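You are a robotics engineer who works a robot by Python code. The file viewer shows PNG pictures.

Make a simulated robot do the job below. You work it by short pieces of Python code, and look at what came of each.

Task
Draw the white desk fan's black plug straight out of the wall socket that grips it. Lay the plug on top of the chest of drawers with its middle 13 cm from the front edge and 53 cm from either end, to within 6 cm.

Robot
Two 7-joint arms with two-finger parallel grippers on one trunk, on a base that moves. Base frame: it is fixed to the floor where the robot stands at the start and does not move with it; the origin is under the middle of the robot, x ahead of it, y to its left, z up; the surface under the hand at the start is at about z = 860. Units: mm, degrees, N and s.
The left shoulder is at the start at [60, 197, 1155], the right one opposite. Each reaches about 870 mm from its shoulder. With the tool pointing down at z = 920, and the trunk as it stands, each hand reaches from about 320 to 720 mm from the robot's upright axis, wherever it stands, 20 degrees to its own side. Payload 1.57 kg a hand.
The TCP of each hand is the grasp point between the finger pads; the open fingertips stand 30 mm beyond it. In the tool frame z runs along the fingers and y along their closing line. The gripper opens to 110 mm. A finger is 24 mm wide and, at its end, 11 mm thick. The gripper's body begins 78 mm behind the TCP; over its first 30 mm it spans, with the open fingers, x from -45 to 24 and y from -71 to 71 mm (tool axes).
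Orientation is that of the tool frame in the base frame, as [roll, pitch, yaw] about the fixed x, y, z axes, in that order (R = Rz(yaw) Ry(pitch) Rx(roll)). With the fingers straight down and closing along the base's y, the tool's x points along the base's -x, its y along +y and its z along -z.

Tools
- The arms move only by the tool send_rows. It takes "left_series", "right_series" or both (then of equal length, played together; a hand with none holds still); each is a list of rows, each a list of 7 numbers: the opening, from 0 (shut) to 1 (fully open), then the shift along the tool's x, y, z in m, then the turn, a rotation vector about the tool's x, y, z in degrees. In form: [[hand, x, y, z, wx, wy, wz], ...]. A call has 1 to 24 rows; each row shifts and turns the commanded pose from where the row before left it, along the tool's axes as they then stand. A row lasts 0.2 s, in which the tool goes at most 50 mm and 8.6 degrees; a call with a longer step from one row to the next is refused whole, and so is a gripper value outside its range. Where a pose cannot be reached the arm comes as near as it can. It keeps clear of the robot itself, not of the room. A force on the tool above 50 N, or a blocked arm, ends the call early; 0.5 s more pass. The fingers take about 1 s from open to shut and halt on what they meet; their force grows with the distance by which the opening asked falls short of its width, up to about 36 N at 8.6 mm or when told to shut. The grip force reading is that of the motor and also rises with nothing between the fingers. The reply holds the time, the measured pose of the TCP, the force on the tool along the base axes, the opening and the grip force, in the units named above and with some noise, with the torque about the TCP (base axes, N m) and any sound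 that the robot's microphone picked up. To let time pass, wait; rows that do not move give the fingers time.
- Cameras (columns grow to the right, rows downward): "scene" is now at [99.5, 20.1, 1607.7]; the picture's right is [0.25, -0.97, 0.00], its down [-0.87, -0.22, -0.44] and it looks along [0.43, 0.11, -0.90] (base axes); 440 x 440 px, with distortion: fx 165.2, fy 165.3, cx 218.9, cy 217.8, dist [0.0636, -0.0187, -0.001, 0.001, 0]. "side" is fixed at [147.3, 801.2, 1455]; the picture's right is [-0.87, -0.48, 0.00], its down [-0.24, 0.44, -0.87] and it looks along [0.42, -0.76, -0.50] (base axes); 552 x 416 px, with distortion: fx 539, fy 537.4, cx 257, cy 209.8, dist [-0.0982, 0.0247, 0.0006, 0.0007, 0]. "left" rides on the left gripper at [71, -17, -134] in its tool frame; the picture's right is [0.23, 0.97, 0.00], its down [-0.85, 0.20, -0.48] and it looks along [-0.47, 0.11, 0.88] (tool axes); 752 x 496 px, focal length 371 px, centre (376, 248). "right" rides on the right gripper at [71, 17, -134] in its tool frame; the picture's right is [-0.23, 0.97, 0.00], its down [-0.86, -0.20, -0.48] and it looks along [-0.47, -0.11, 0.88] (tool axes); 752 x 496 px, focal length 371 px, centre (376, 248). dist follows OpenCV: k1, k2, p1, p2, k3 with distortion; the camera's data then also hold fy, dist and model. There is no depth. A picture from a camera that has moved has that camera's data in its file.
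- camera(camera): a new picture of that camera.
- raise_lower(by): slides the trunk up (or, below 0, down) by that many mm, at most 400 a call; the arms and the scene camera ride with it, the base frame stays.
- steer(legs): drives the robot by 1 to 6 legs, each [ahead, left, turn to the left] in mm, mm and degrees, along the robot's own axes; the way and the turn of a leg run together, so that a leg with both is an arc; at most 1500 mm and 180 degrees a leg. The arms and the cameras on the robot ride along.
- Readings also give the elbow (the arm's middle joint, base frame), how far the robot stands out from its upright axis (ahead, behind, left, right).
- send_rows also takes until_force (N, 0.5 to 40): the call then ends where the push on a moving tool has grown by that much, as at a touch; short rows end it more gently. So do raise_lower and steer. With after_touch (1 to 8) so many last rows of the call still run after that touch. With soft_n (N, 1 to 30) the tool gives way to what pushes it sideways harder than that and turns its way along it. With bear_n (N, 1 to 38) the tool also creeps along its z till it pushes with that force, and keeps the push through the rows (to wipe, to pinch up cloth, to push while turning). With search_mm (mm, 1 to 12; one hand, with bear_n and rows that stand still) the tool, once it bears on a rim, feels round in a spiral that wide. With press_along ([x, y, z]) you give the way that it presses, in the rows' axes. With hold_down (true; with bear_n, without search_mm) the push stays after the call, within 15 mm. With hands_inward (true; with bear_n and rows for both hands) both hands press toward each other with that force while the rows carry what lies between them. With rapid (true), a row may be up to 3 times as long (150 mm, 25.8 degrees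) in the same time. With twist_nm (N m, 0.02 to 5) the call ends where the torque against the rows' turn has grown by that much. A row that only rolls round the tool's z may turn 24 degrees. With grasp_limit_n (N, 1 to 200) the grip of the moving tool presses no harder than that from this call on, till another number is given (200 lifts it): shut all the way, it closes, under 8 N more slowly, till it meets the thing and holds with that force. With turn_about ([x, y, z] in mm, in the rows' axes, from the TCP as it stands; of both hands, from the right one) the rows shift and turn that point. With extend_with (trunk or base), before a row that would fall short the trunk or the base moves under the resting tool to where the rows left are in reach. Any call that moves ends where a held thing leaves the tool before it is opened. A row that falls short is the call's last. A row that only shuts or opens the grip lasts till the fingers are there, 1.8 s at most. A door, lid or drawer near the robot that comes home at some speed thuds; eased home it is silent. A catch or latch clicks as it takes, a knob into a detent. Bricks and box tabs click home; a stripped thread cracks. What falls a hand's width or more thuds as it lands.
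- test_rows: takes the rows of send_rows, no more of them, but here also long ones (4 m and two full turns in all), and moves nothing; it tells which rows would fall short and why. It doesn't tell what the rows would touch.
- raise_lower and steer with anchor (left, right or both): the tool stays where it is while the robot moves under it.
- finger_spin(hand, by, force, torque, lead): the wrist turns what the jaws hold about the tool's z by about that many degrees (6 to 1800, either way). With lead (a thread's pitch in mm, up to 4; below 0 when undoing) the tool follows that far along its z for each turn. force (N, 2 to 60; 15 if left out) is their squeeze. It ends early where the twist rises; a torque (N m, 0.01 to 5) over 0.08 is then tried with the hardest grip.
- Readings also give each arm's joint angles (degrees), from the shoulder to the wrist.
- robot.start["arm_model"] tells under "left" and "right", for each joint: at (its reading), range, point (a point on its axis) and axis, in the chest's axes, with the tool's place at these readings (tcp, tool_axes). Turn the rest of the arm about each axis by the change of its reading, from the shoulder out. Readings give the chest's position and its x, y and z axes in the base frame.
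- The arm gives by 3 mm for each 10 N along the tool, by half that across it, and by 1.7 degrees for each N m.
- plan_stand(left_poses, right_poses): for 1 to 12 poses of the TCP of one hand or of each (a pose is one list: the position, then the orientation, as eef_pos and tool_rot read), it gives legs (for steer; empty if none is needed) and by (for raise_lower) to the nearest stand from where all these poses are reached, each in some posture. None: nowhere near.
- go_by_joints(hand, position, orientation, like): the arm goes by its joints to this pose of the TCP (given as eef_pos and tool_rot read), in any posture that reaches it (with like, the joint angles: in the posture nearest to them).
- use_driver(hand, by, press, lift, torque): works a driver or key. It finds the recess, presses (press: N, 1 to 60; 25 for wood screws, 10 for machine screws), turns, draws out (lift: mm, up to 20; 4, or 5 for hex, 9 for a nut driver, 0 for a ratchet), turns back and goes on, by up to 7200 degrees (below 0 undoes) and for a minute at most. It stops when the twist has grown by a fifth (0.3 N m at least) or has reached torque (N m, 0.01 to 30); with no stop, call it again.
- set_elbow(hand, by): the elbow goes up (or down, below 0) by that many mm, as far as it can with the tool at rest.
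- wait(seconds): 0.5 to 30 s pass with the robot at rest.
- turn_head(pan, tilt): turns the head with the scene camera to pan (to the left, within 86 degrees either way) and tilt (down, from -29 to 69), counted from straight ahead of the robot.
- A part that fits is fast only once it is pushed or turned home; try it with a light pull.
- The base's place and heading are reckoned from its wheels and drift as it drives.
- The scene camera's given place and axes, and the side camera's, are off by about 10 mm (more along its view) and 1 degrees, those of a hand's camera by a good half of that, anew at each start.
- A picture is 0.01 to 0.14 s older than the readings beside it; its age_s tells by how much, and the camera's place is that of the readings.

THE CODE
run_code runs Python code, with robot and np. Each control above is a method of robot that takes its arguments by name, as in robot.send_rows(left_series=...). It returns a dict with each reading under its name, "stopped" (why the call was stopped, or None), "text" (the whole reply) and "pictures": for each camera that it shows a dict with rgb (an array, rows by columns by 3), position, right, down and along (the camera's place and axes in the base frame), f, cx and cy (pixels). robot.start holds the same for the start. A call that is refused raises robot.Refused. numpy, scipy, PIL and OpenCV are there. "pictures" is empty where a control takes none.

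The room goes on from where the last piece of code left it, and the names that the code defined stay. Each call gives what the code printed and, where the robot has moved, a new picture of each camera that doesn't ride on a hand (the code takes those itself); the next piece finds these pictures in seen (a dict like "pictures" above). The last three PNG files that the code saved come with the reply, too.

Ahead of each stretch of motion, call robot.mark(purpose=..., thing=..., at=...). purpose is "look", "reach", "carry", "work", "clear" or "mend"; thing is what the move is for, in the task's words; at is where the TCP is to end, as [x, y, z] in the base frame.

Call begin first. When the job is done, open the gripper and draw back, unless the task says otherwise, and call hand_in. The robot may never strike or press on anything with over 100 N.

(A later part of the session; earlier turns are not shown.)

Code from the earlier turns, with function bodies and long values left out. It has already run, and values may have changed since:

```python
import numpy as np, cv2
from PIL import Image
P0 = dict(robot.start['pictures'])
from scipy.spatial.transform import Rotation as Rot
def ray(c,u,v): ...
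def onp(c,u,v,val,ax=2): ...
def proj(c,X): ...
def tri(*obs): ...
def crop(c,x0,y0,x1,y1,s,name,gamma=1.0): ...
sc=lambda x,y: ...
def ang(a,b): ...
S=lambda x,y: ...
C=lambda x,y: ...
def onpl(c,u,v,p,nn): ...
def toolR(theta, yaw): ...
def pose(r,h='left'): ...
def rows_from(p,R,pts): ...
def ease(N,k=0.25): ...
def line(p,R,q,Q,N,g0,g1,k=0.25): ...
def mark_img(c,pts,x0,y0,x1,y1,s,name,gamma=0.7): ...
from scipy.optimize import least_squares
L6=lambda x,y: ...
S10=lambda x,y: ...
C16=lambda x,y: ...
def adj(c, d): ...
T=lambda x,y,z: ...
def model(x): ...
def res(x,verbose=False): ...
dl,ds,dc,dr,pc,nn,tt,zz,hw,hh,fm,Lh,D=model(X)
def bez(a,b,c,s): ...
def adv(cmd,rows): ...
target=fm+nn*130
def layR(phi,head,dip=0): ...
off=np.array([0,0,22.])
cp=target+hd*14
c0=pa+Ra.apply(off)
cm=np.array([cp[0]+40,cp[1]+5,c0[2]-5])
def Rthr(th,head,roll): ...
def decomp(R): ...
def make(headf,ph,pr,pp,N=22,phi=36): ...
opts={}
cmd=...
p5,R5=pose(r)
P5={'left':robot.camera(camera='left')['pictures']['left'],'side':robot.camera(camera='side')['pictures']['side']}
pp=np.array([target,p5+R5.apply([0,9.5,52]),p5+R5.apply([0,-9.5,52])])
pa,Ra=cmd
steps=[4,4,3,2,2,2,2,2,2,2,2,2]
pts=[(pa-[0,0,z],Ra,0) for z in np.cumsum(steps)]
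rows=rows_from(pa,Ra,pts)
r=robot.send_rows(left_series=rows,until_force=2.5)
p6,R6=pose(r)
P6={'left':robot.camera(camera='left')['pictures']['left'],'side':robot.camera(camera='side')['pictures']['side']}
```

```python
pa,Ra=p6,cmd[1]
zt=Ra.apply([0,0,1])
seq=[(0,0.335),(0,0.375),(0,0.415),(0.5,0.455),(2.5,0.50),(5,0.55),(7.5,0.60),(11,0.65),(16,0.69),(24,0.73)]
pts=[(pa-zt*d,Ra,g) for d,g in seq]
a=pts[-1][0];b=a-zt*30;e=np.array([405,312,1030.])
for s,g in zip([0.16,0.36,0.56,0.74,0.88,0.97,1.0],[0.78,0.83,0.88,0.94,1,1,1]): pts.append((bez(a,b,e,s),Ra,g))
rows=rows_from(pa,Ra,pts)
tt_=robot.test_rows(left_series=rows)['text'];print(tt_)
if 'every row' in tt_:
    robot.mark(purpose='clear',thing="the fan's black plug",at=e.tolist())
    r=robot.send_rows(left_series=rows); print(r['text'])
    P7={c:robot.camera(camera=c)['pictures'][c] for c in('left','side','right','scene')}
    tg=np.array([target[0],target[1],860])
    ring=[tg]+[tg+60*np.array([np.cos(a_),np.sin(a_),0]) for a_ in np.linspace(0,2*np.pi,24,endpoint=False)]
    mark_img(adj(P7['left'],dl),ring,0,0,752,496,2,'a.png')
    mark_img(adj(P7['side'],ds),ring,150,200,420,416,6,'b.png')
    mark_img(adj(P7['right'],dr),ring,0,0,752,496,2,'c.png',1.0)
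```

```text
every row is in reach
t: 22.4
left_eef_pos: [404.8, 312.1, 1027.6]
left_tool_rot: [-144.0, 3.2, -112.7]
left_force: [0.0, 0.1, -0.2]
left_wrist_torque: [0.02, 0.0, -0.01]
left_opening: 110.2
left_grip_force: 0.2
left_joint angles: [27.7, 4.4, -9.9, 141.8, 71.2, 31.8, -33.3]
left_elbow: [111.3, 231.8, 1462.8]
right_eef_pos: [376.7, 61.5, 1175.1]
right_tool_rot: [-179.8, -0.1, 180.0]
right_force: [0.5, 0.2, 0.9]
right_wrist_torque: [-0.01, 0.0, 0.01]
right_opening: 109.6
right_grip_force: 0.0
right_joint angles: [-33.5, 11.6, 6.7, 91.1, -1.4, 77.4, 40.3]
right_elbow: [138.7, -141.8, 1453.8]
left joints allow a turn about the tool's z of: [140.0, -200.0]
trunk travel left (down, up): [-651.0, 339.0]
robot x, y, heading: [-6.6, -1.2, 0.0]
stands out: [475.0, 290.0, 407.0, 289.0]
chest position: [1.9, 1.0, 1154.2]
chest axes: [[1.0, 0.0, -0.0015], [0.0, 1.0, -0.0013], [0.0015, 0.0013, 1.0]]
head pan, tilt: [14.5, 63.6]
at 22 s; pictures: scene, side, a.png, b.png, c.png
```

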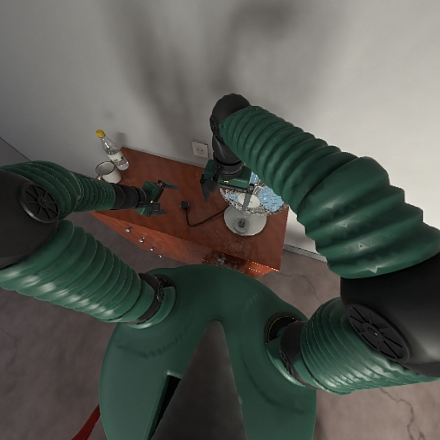

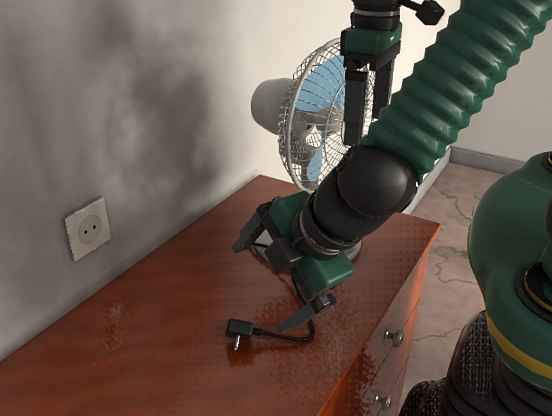

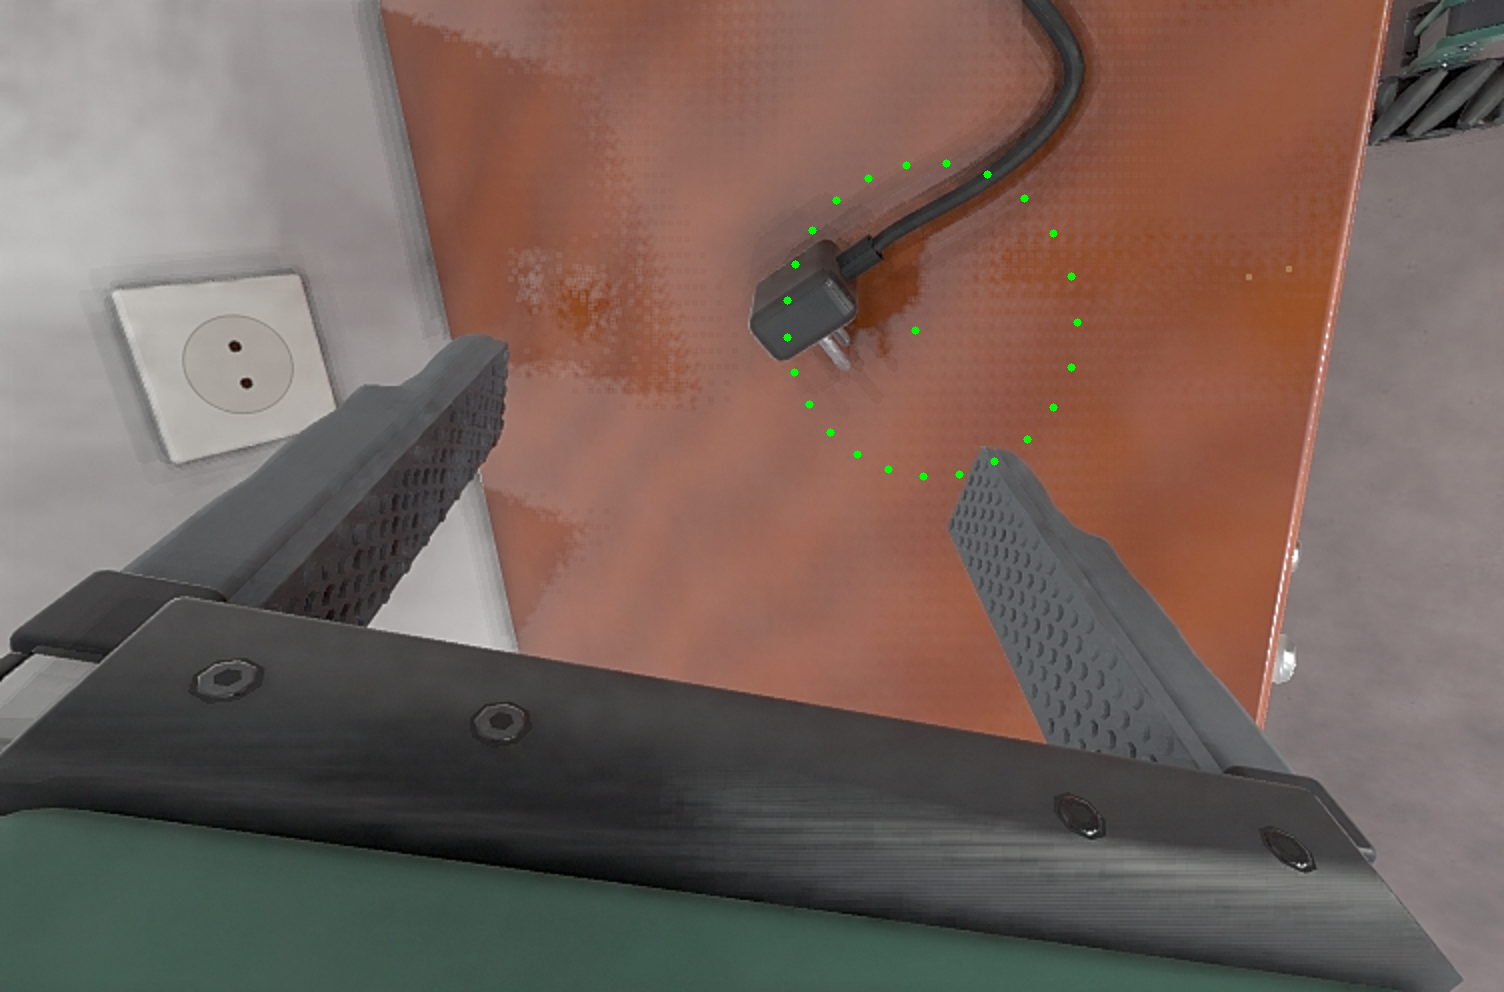

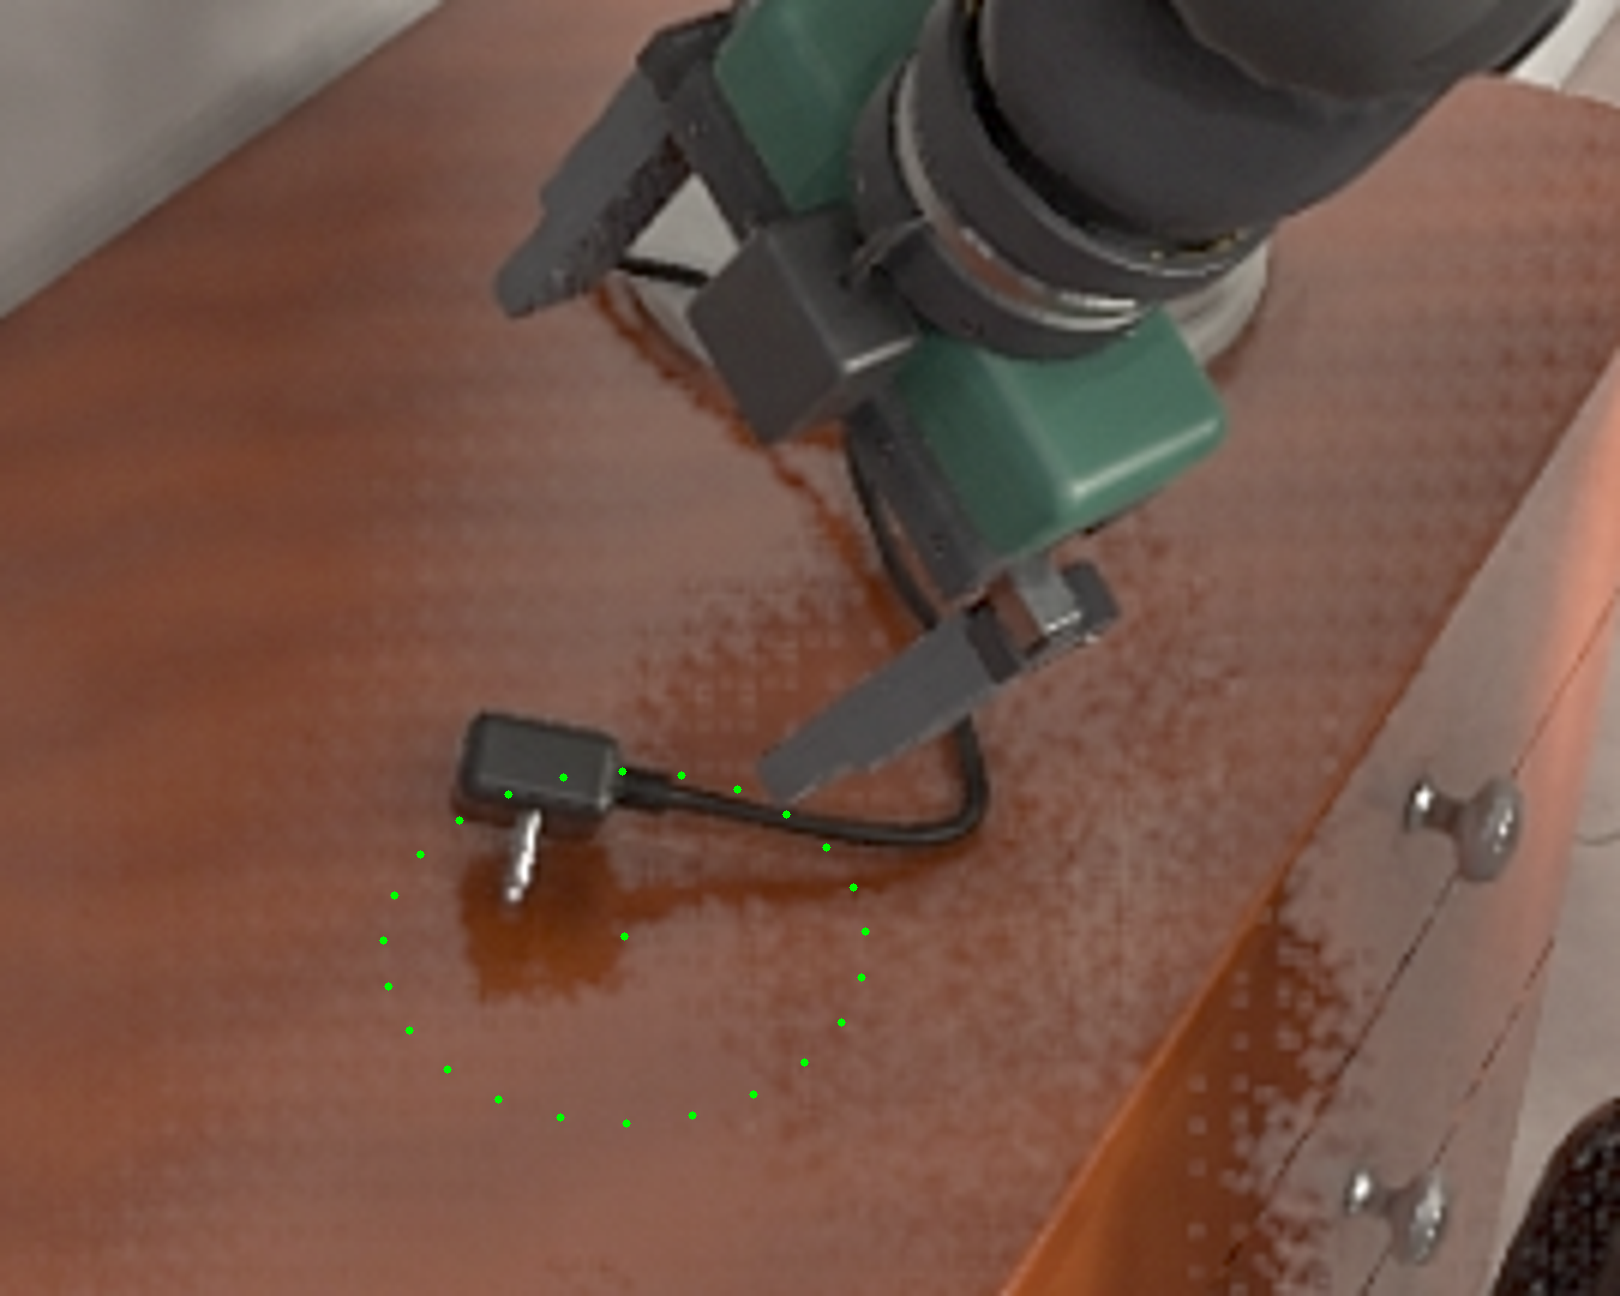

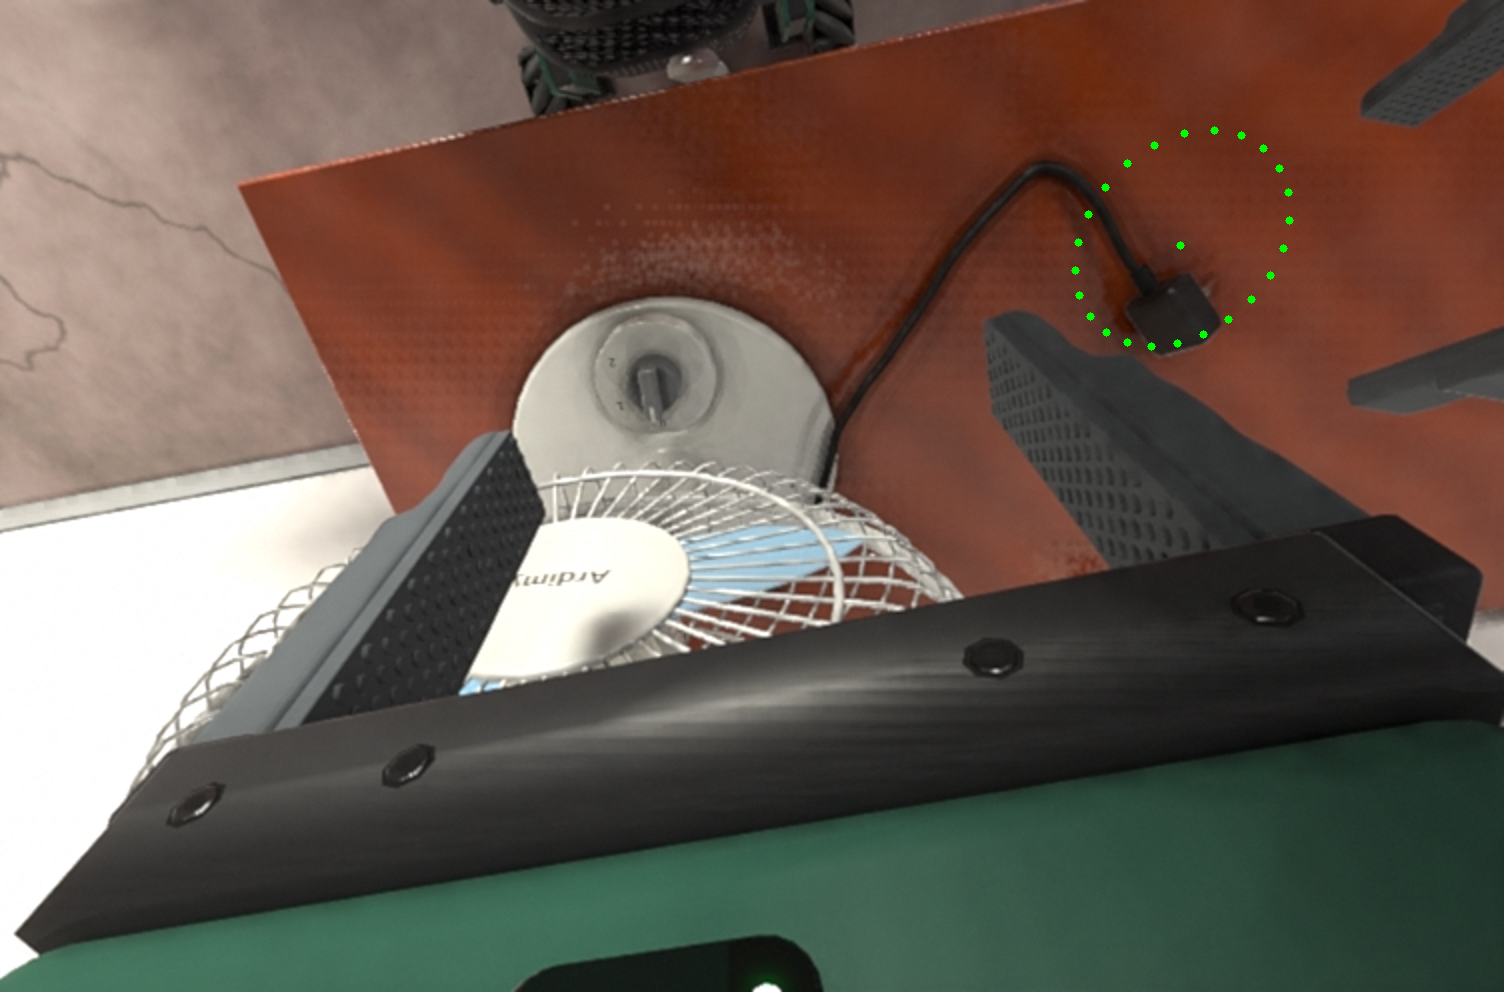

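```python
La,Sa,Rr_=adj(P7['left'],dl),adj(P7['side'],ds),adj(P7['right'],dr)
c7,e7=tri((La,803/2-.5,300/2-.5),(Sa,150+537/6-.5,200+775/6-.5),(Rr_,1173/2-.5,313/2-.5))
print('plug middle',c7,e7)
print('from front',(c7-fm)@nn,'from left end',Lh-(c7-fm)@tt,'from right end',Lh+(c7-fm)@tt,'off',np.linalg.norm((c7-target)[:2]))
# direct check of the front edge in the same hand picture
A=onp(La,1388/2-.5,0,860);B=onp(La,1262/2-.5,728/2-.5,860);d=(B-A)/np.linalg.norm(B-A)
print(A,B,'dist to edge',abs(np.cross(d,c7-A)[2]))
FRr=onp(Rr_,238/2-.5,185/2-.5,860);FLl=onp(adj(P0['left'],dl),1326/2-.5,309/2-.5,860);print(FRr,FLl,(c7-FRr)@tt,(FLl-c7)@tt)
r=robot.wait(seconds=2)
P8={c:robot.camera(camera=c)['pictures'][c] for c in('left','side','right','scene')}
def cen(c):
    g=c['rgb'][105:190,365:435].astype(float);m=(g[...,0]-g[...,2]<18)&(g.mean(2)<110);ys,xs=np.nonzero(m);return xs.mean().round(2),ys.mean().round(2),m.sum()
print(cen(P7['left']),cen(P8['left']))
im=np.hstack([P7['left']['rgb'][40:240,340:580],P8['left']['rgb'][40:240,340:580]])
Image.fromarray(im).resize((1440,600),Image.BICUBIC).save('a.png')
im=np.hstack([P0['scene']['rgb'][110:290,60:310],P8['scene']['rgb'][110:290,60:310]])
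Image.fromarray(im).resize((1750,630),Image.BICUBIC).save('b.png')
```

```text
plug middle [472.2 284.5 886.4] [1.5, 1.6, 2.5]
from front 163.0136431032375 from left end 539.1463022375059 from right end 510.27123666134855 off 36.032526749518794
[306.07931355 223.82316981 860.        ] [317.11852601 445.86304547 860.        ] dist to edge 162.90279346706146
[ 282.73823627 -214.51080739  860.        ] [337.62341616 828.47038624 860.        ] 508.26541459955047 536.1588991246521
(np.float64(39.06), np.float64(44.7), np.int64(2374)) (np.float64(39.16), np.float64(44.81), np.int64(2378))
at 24 s; pictures: scene, side, a.png, b.png
```

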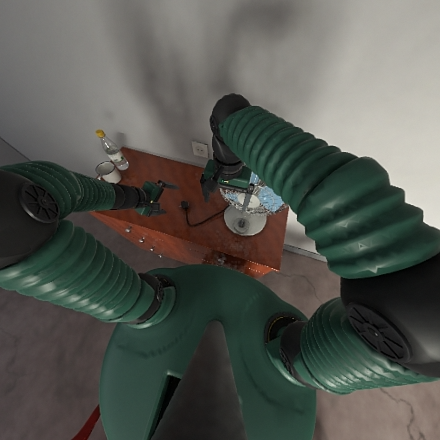

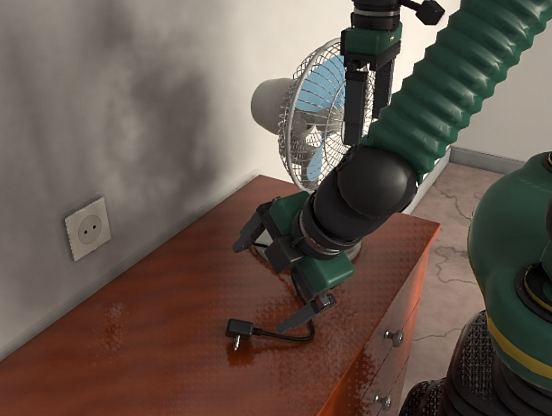

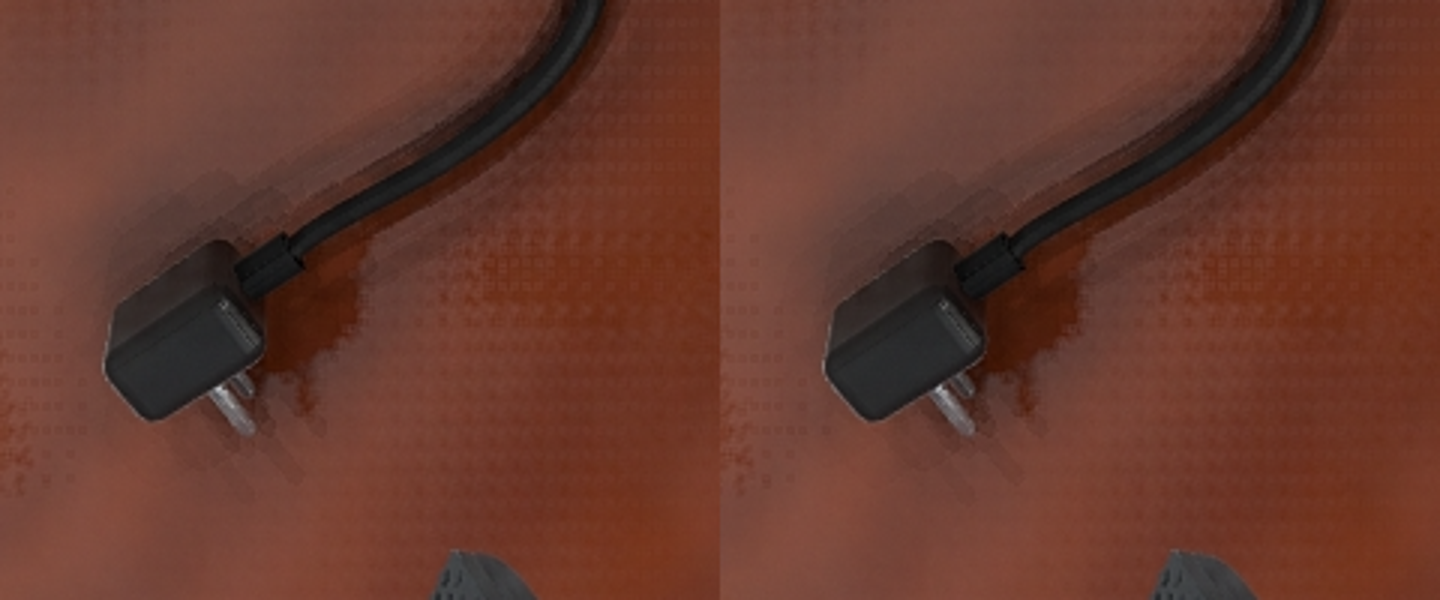

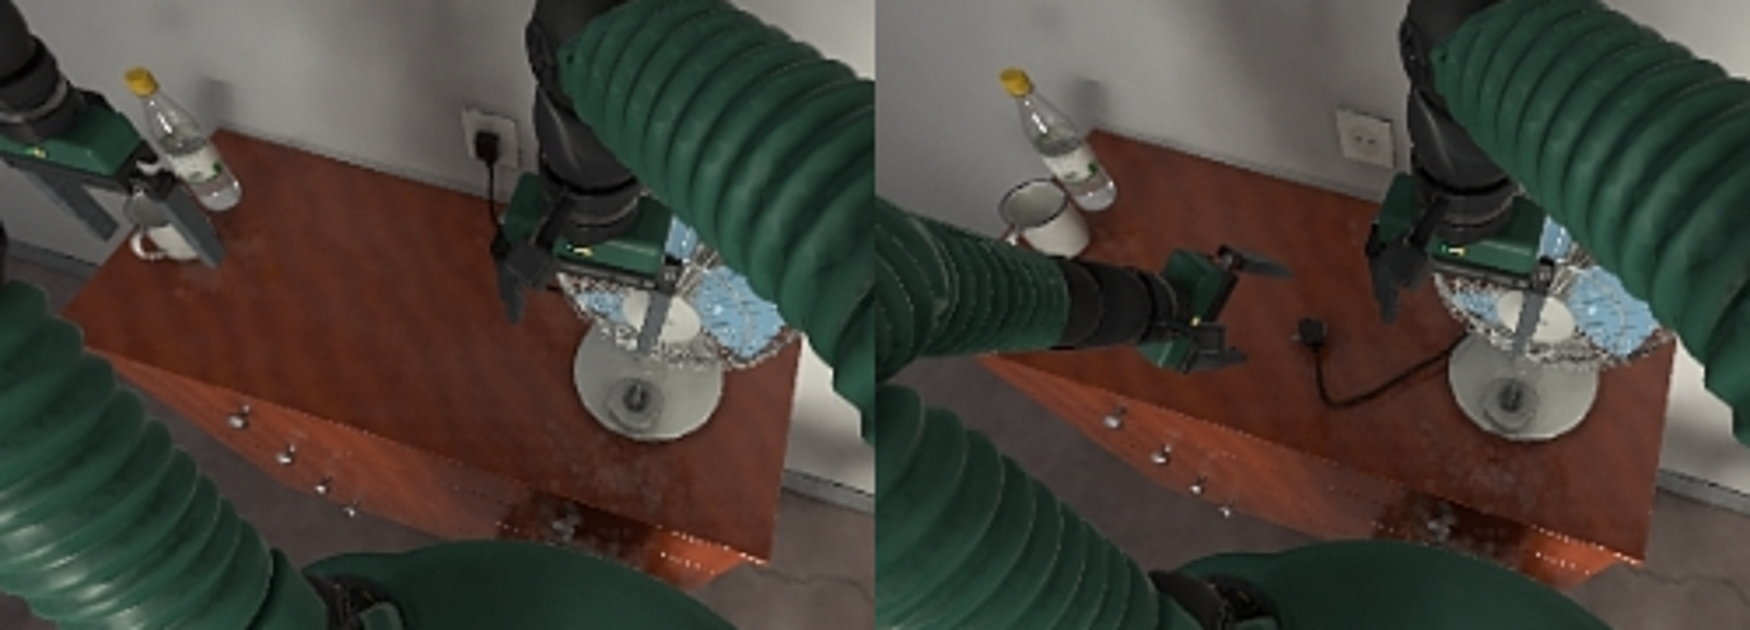

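```python
La,Sa,Rr_=adj(P8['left'],dl),adj(P8['side'],ds),adj(P8['right'],dr)
mark_img(La,[],360,105,460,205,12,'a.png',0.6)
mark_img(Sa,[],210,305,290,380,15,'b.png',0.6)
mark_img(Rr_,[],545,115,635,195,13,'c.png',0.6)
```

```text
at 24 s; pictures: a.png, b.png, c.png
```

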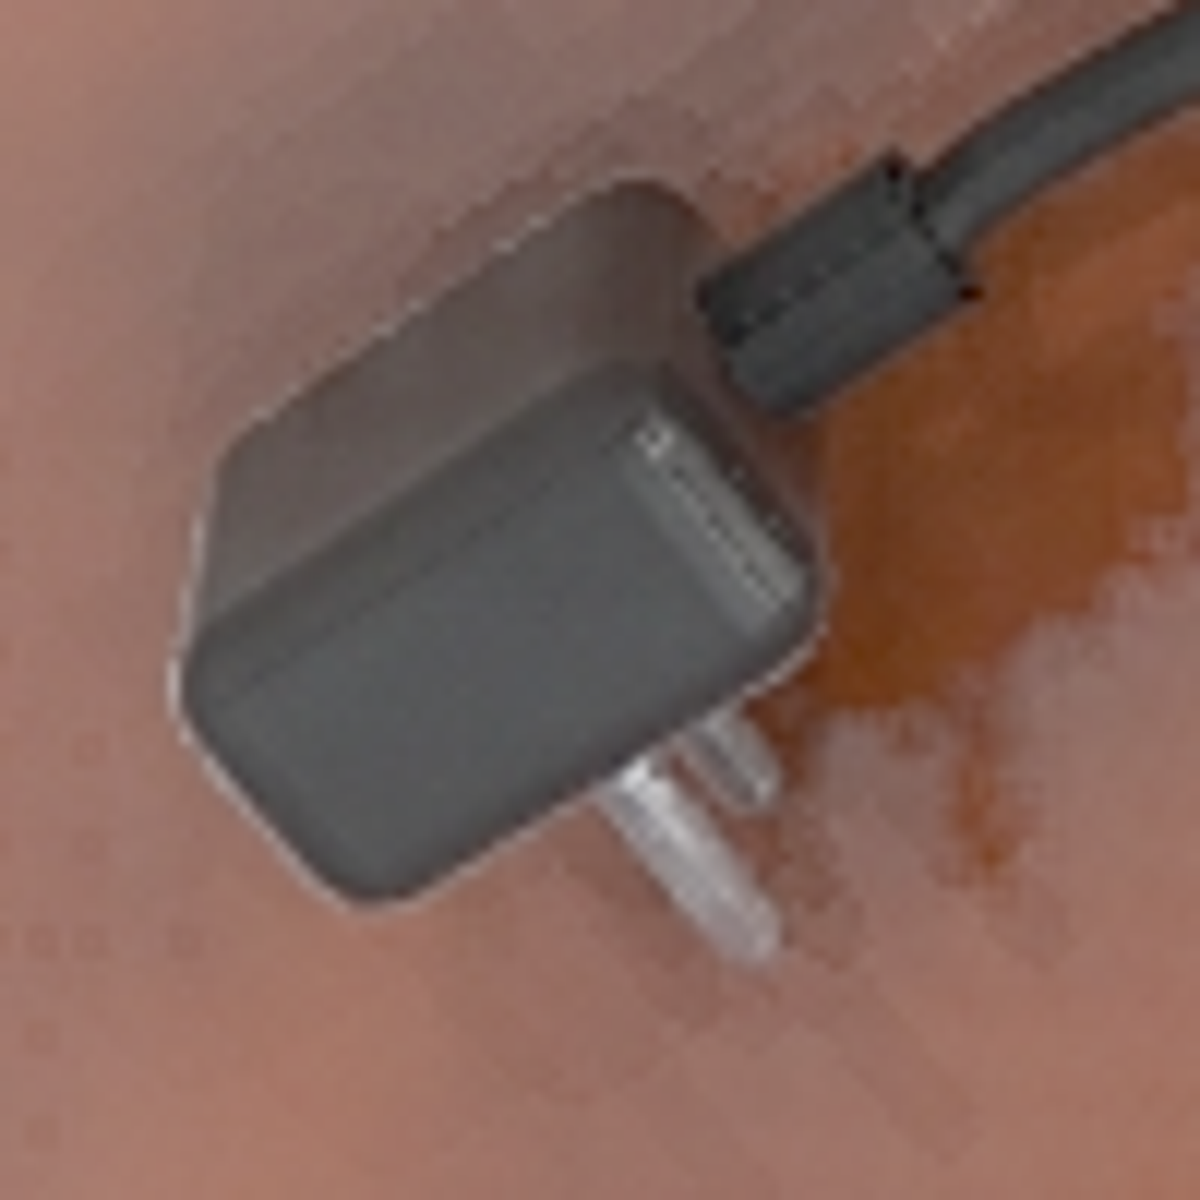

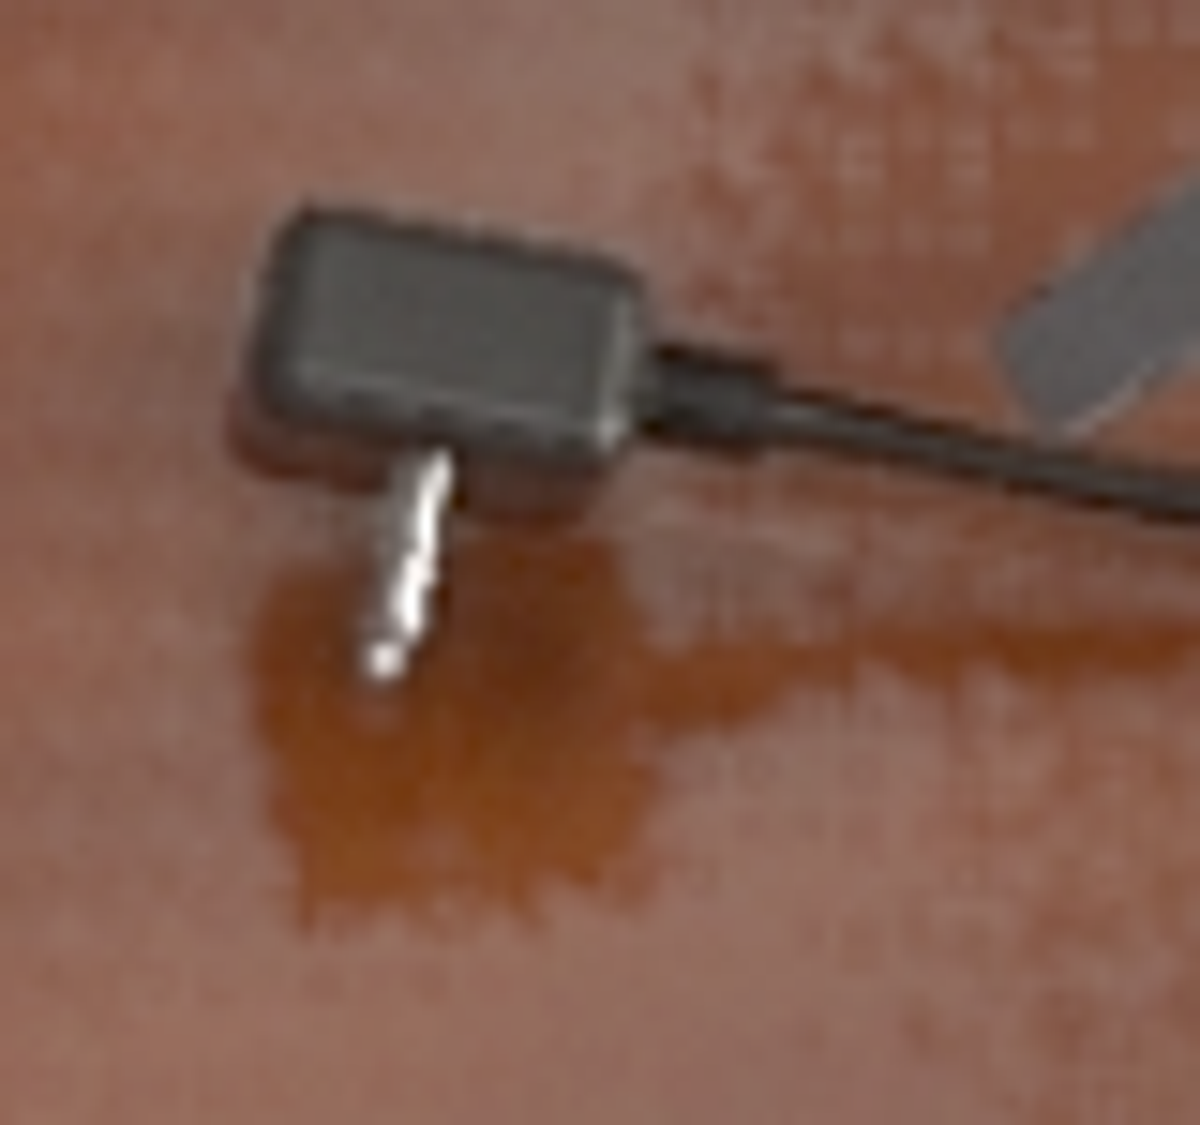

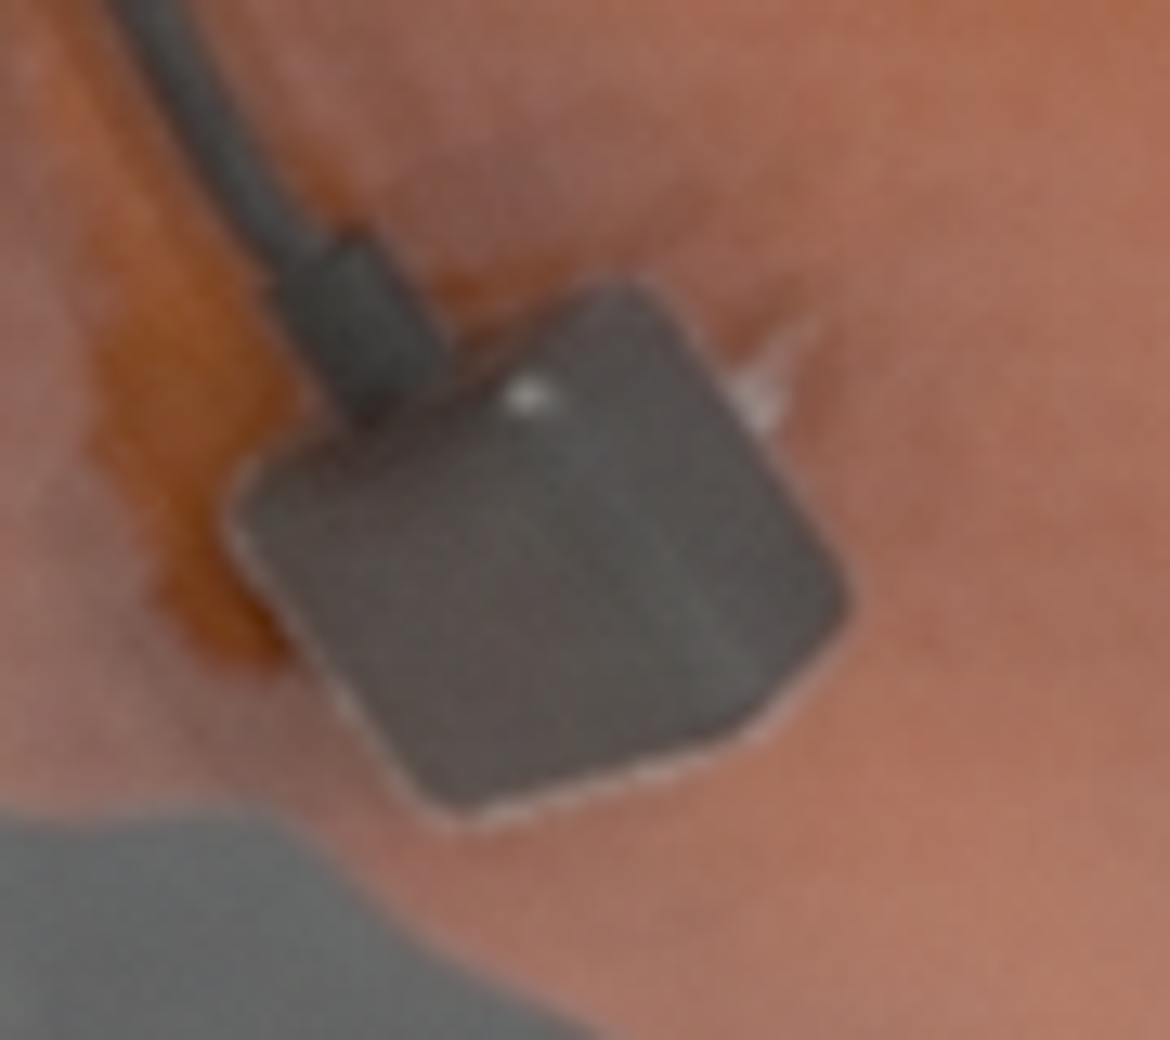

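```python
A_=lambda x,y:(360+x/12-.5,105+y/12-.5);B_=lambda x,y:(210+x/15-.5,305+y/15-.5);C_=lambda x,y:(545+x/13-.5,115+y/13-.5)
print('low pin',tri((La,*A_(760,792)),(Sa,*B_(382,662))))
print('up pin',tri((La,*A_(758,945)),(Sa,*B_(405,615)),(Rr_,*C_(768,398))))
print('relief end',tri((La,*A_(932,225)),(Sa,*B_(775,405)),(Rr_,*C_(320,262))))
sil={'L':(La,A_,[(172,680),(215,465),(400,325),(635,178),(700,212),(828,590),(800,655),(600,785),(370,910),(250,812)]),
     'S':(Sa,B_,[(310,203),(470,228),(640,275),(615,470),(560,525),(350,490),(228,440),(262,290)]),
     'R':(Rr_,C_,[(625,280),(740,420),(852,600),(755,735),(600,785),(455,820),(330,675),(228,510),(262,452)])}
def corners(x):
    c=x[:3];Q=Rot.from_rotvec(x[3:6]);h=x[6:9]-x[9]
    return c,Q,np.array([c+Q.apply(h*[a,b,d]) for a in(1,-1) for b in(1,-1) for d in(1,-1)])
def res2(x):
    c,Q,K=corners(x);out=[]
    for cam,F,ps in sil.values():
        uv=proj(cam,K);hull=cv2.convexHull((uv*100).astype(np.float32));rad=x[9]*cam['f']/((c-cam['position'])@cam['along'])
        for p_ in ps: out.append(-cv2.pointPolygonTest(hull,tuple(float(v)*100 for v in F(*p_)),True)/100-rad)
    hz=x[8]
    for cam,uv,P_ in [(La,A_(760,792),[0,-9.5,hz+17]),(Sa,B_(382,662),[0,-9.5,hz+17]),(La,A_(758,945),[0,9.5,hz+17]),(Sa,B_(405,615),[0,9.5,hz+17]),(La,A_(932,225),[35,0,x[10]]),(Sa,B_(775,405),[35,0,x[10]]),(Rr_,C_(320,262),[35,0,x[10]])]:
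        out+=list((proj(cam,c+Q.apply(P_))[0]-uv)*0.7)
    out+=[(x[7]-17.6)*2,(x[6]-18.5)*.5,(x[8]-12)*.5,(x[9]-4)*.5,x[10]*.2]
    return np.array(out)
xx=np.array([-0.8,-0.6,0]);z_=np.array([-0.55,0.73,-0.4]);z_/=np.linalg.norm(z_);M=np.stack([xx,np.cross(z_,xx),z_],1)
print(M[:,1])
sg=np.sign(M[2,1])
if sg<0:
    def res3(x):
        c,Q,K=corners(x);out=[]
        for cam,F,ps in sil.values():
            uv=proj(cam,K);hull=cv2.convexHull((uv*100).astype(np.float32));rad=x[9]*cam['f']/((c-cam['position'])@cam['along'])
            for p_ in ps: out.append(-cv2.pointPolygonTest(hull,tuple(float(v)*100 for v in F(*p_)),True)/100-rad)
        hz=x[8]
        for cam,uv,P_ in [(La,A_(760,792),[0,9.5,hz+17]),(Sa,B_(382,662),[0,9.5,hz+17]),(La,A_(758,945),[0,-9.5,hz+17]),(Sa,B_(405,615),[0,-9.5,hz+17]),(La,A_(932,225),[35,0,x[10]]),(Sa,B_(775,405),[35,0,x[10]]),(Rr_,C_(320,262),[35,0,x[10]])]:
            out+=list((proj(cam,c+Q.apply(P_))[0]-uv)*0.7)
        out+=[(x[7]-17.6)*2,(x[6]-18.5)*.5,(x[8]-12)*.5,(x[9]-4)*.5,x[10]*.2]
        return np.array(out)
    f_=res3
else: f_=res2
s2=least_squares(f_,np.r_[c7,Rot.from_matrix(M).as_rotvec(),18.5,17.6,12,4,-2],diff_step=1e-4)
c,Q,K=corners(s2.x);print(s2.x.round(2),np.sqrt(np.mean(s2.fun**2)));print(Q.as_matrix().round(2))
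print('body low z',np.sort(K[:,2]-s2.x[9]).round(1)[:4],'pin low z',min((c+Q.apply([0,s*9.5,s2.x[8]+17]))[2] for s in(1,-1))-2)
```

```text
low pin (array([470.1, 303.6, 862.1]), [0.5, 0.5])
up pin (array([463.9, 309.9, 876.5]), [2.1, 0.8, 1.6])
relief end (array([443.8, 268.3, 880.2]), [0.9, 0.8, 1.4])
[-0.24055391  0.32073855  0.91610948]
[ 4.7295e+02  2.8435e+02  8.8596e+02  7.5000e-01 -2.6100e+00 -1.5100e+00
  1.8980e+01  1.7680e+01  1.1100e+01  4.0200e+00 -2.5100e+00] 0.7053869233891171
[[-0.88 -0.39 -0.27]
 [-0.42  0.41  0.81]
 [-0.2   0.83 -0.53]]
body low z [863.9 870.  871.3 877.4] pin low z 861.3198922003749
at 24 s; pictures: none, as the robot has not moved
```

Request:
hand_in()

```text
Handed in.
```

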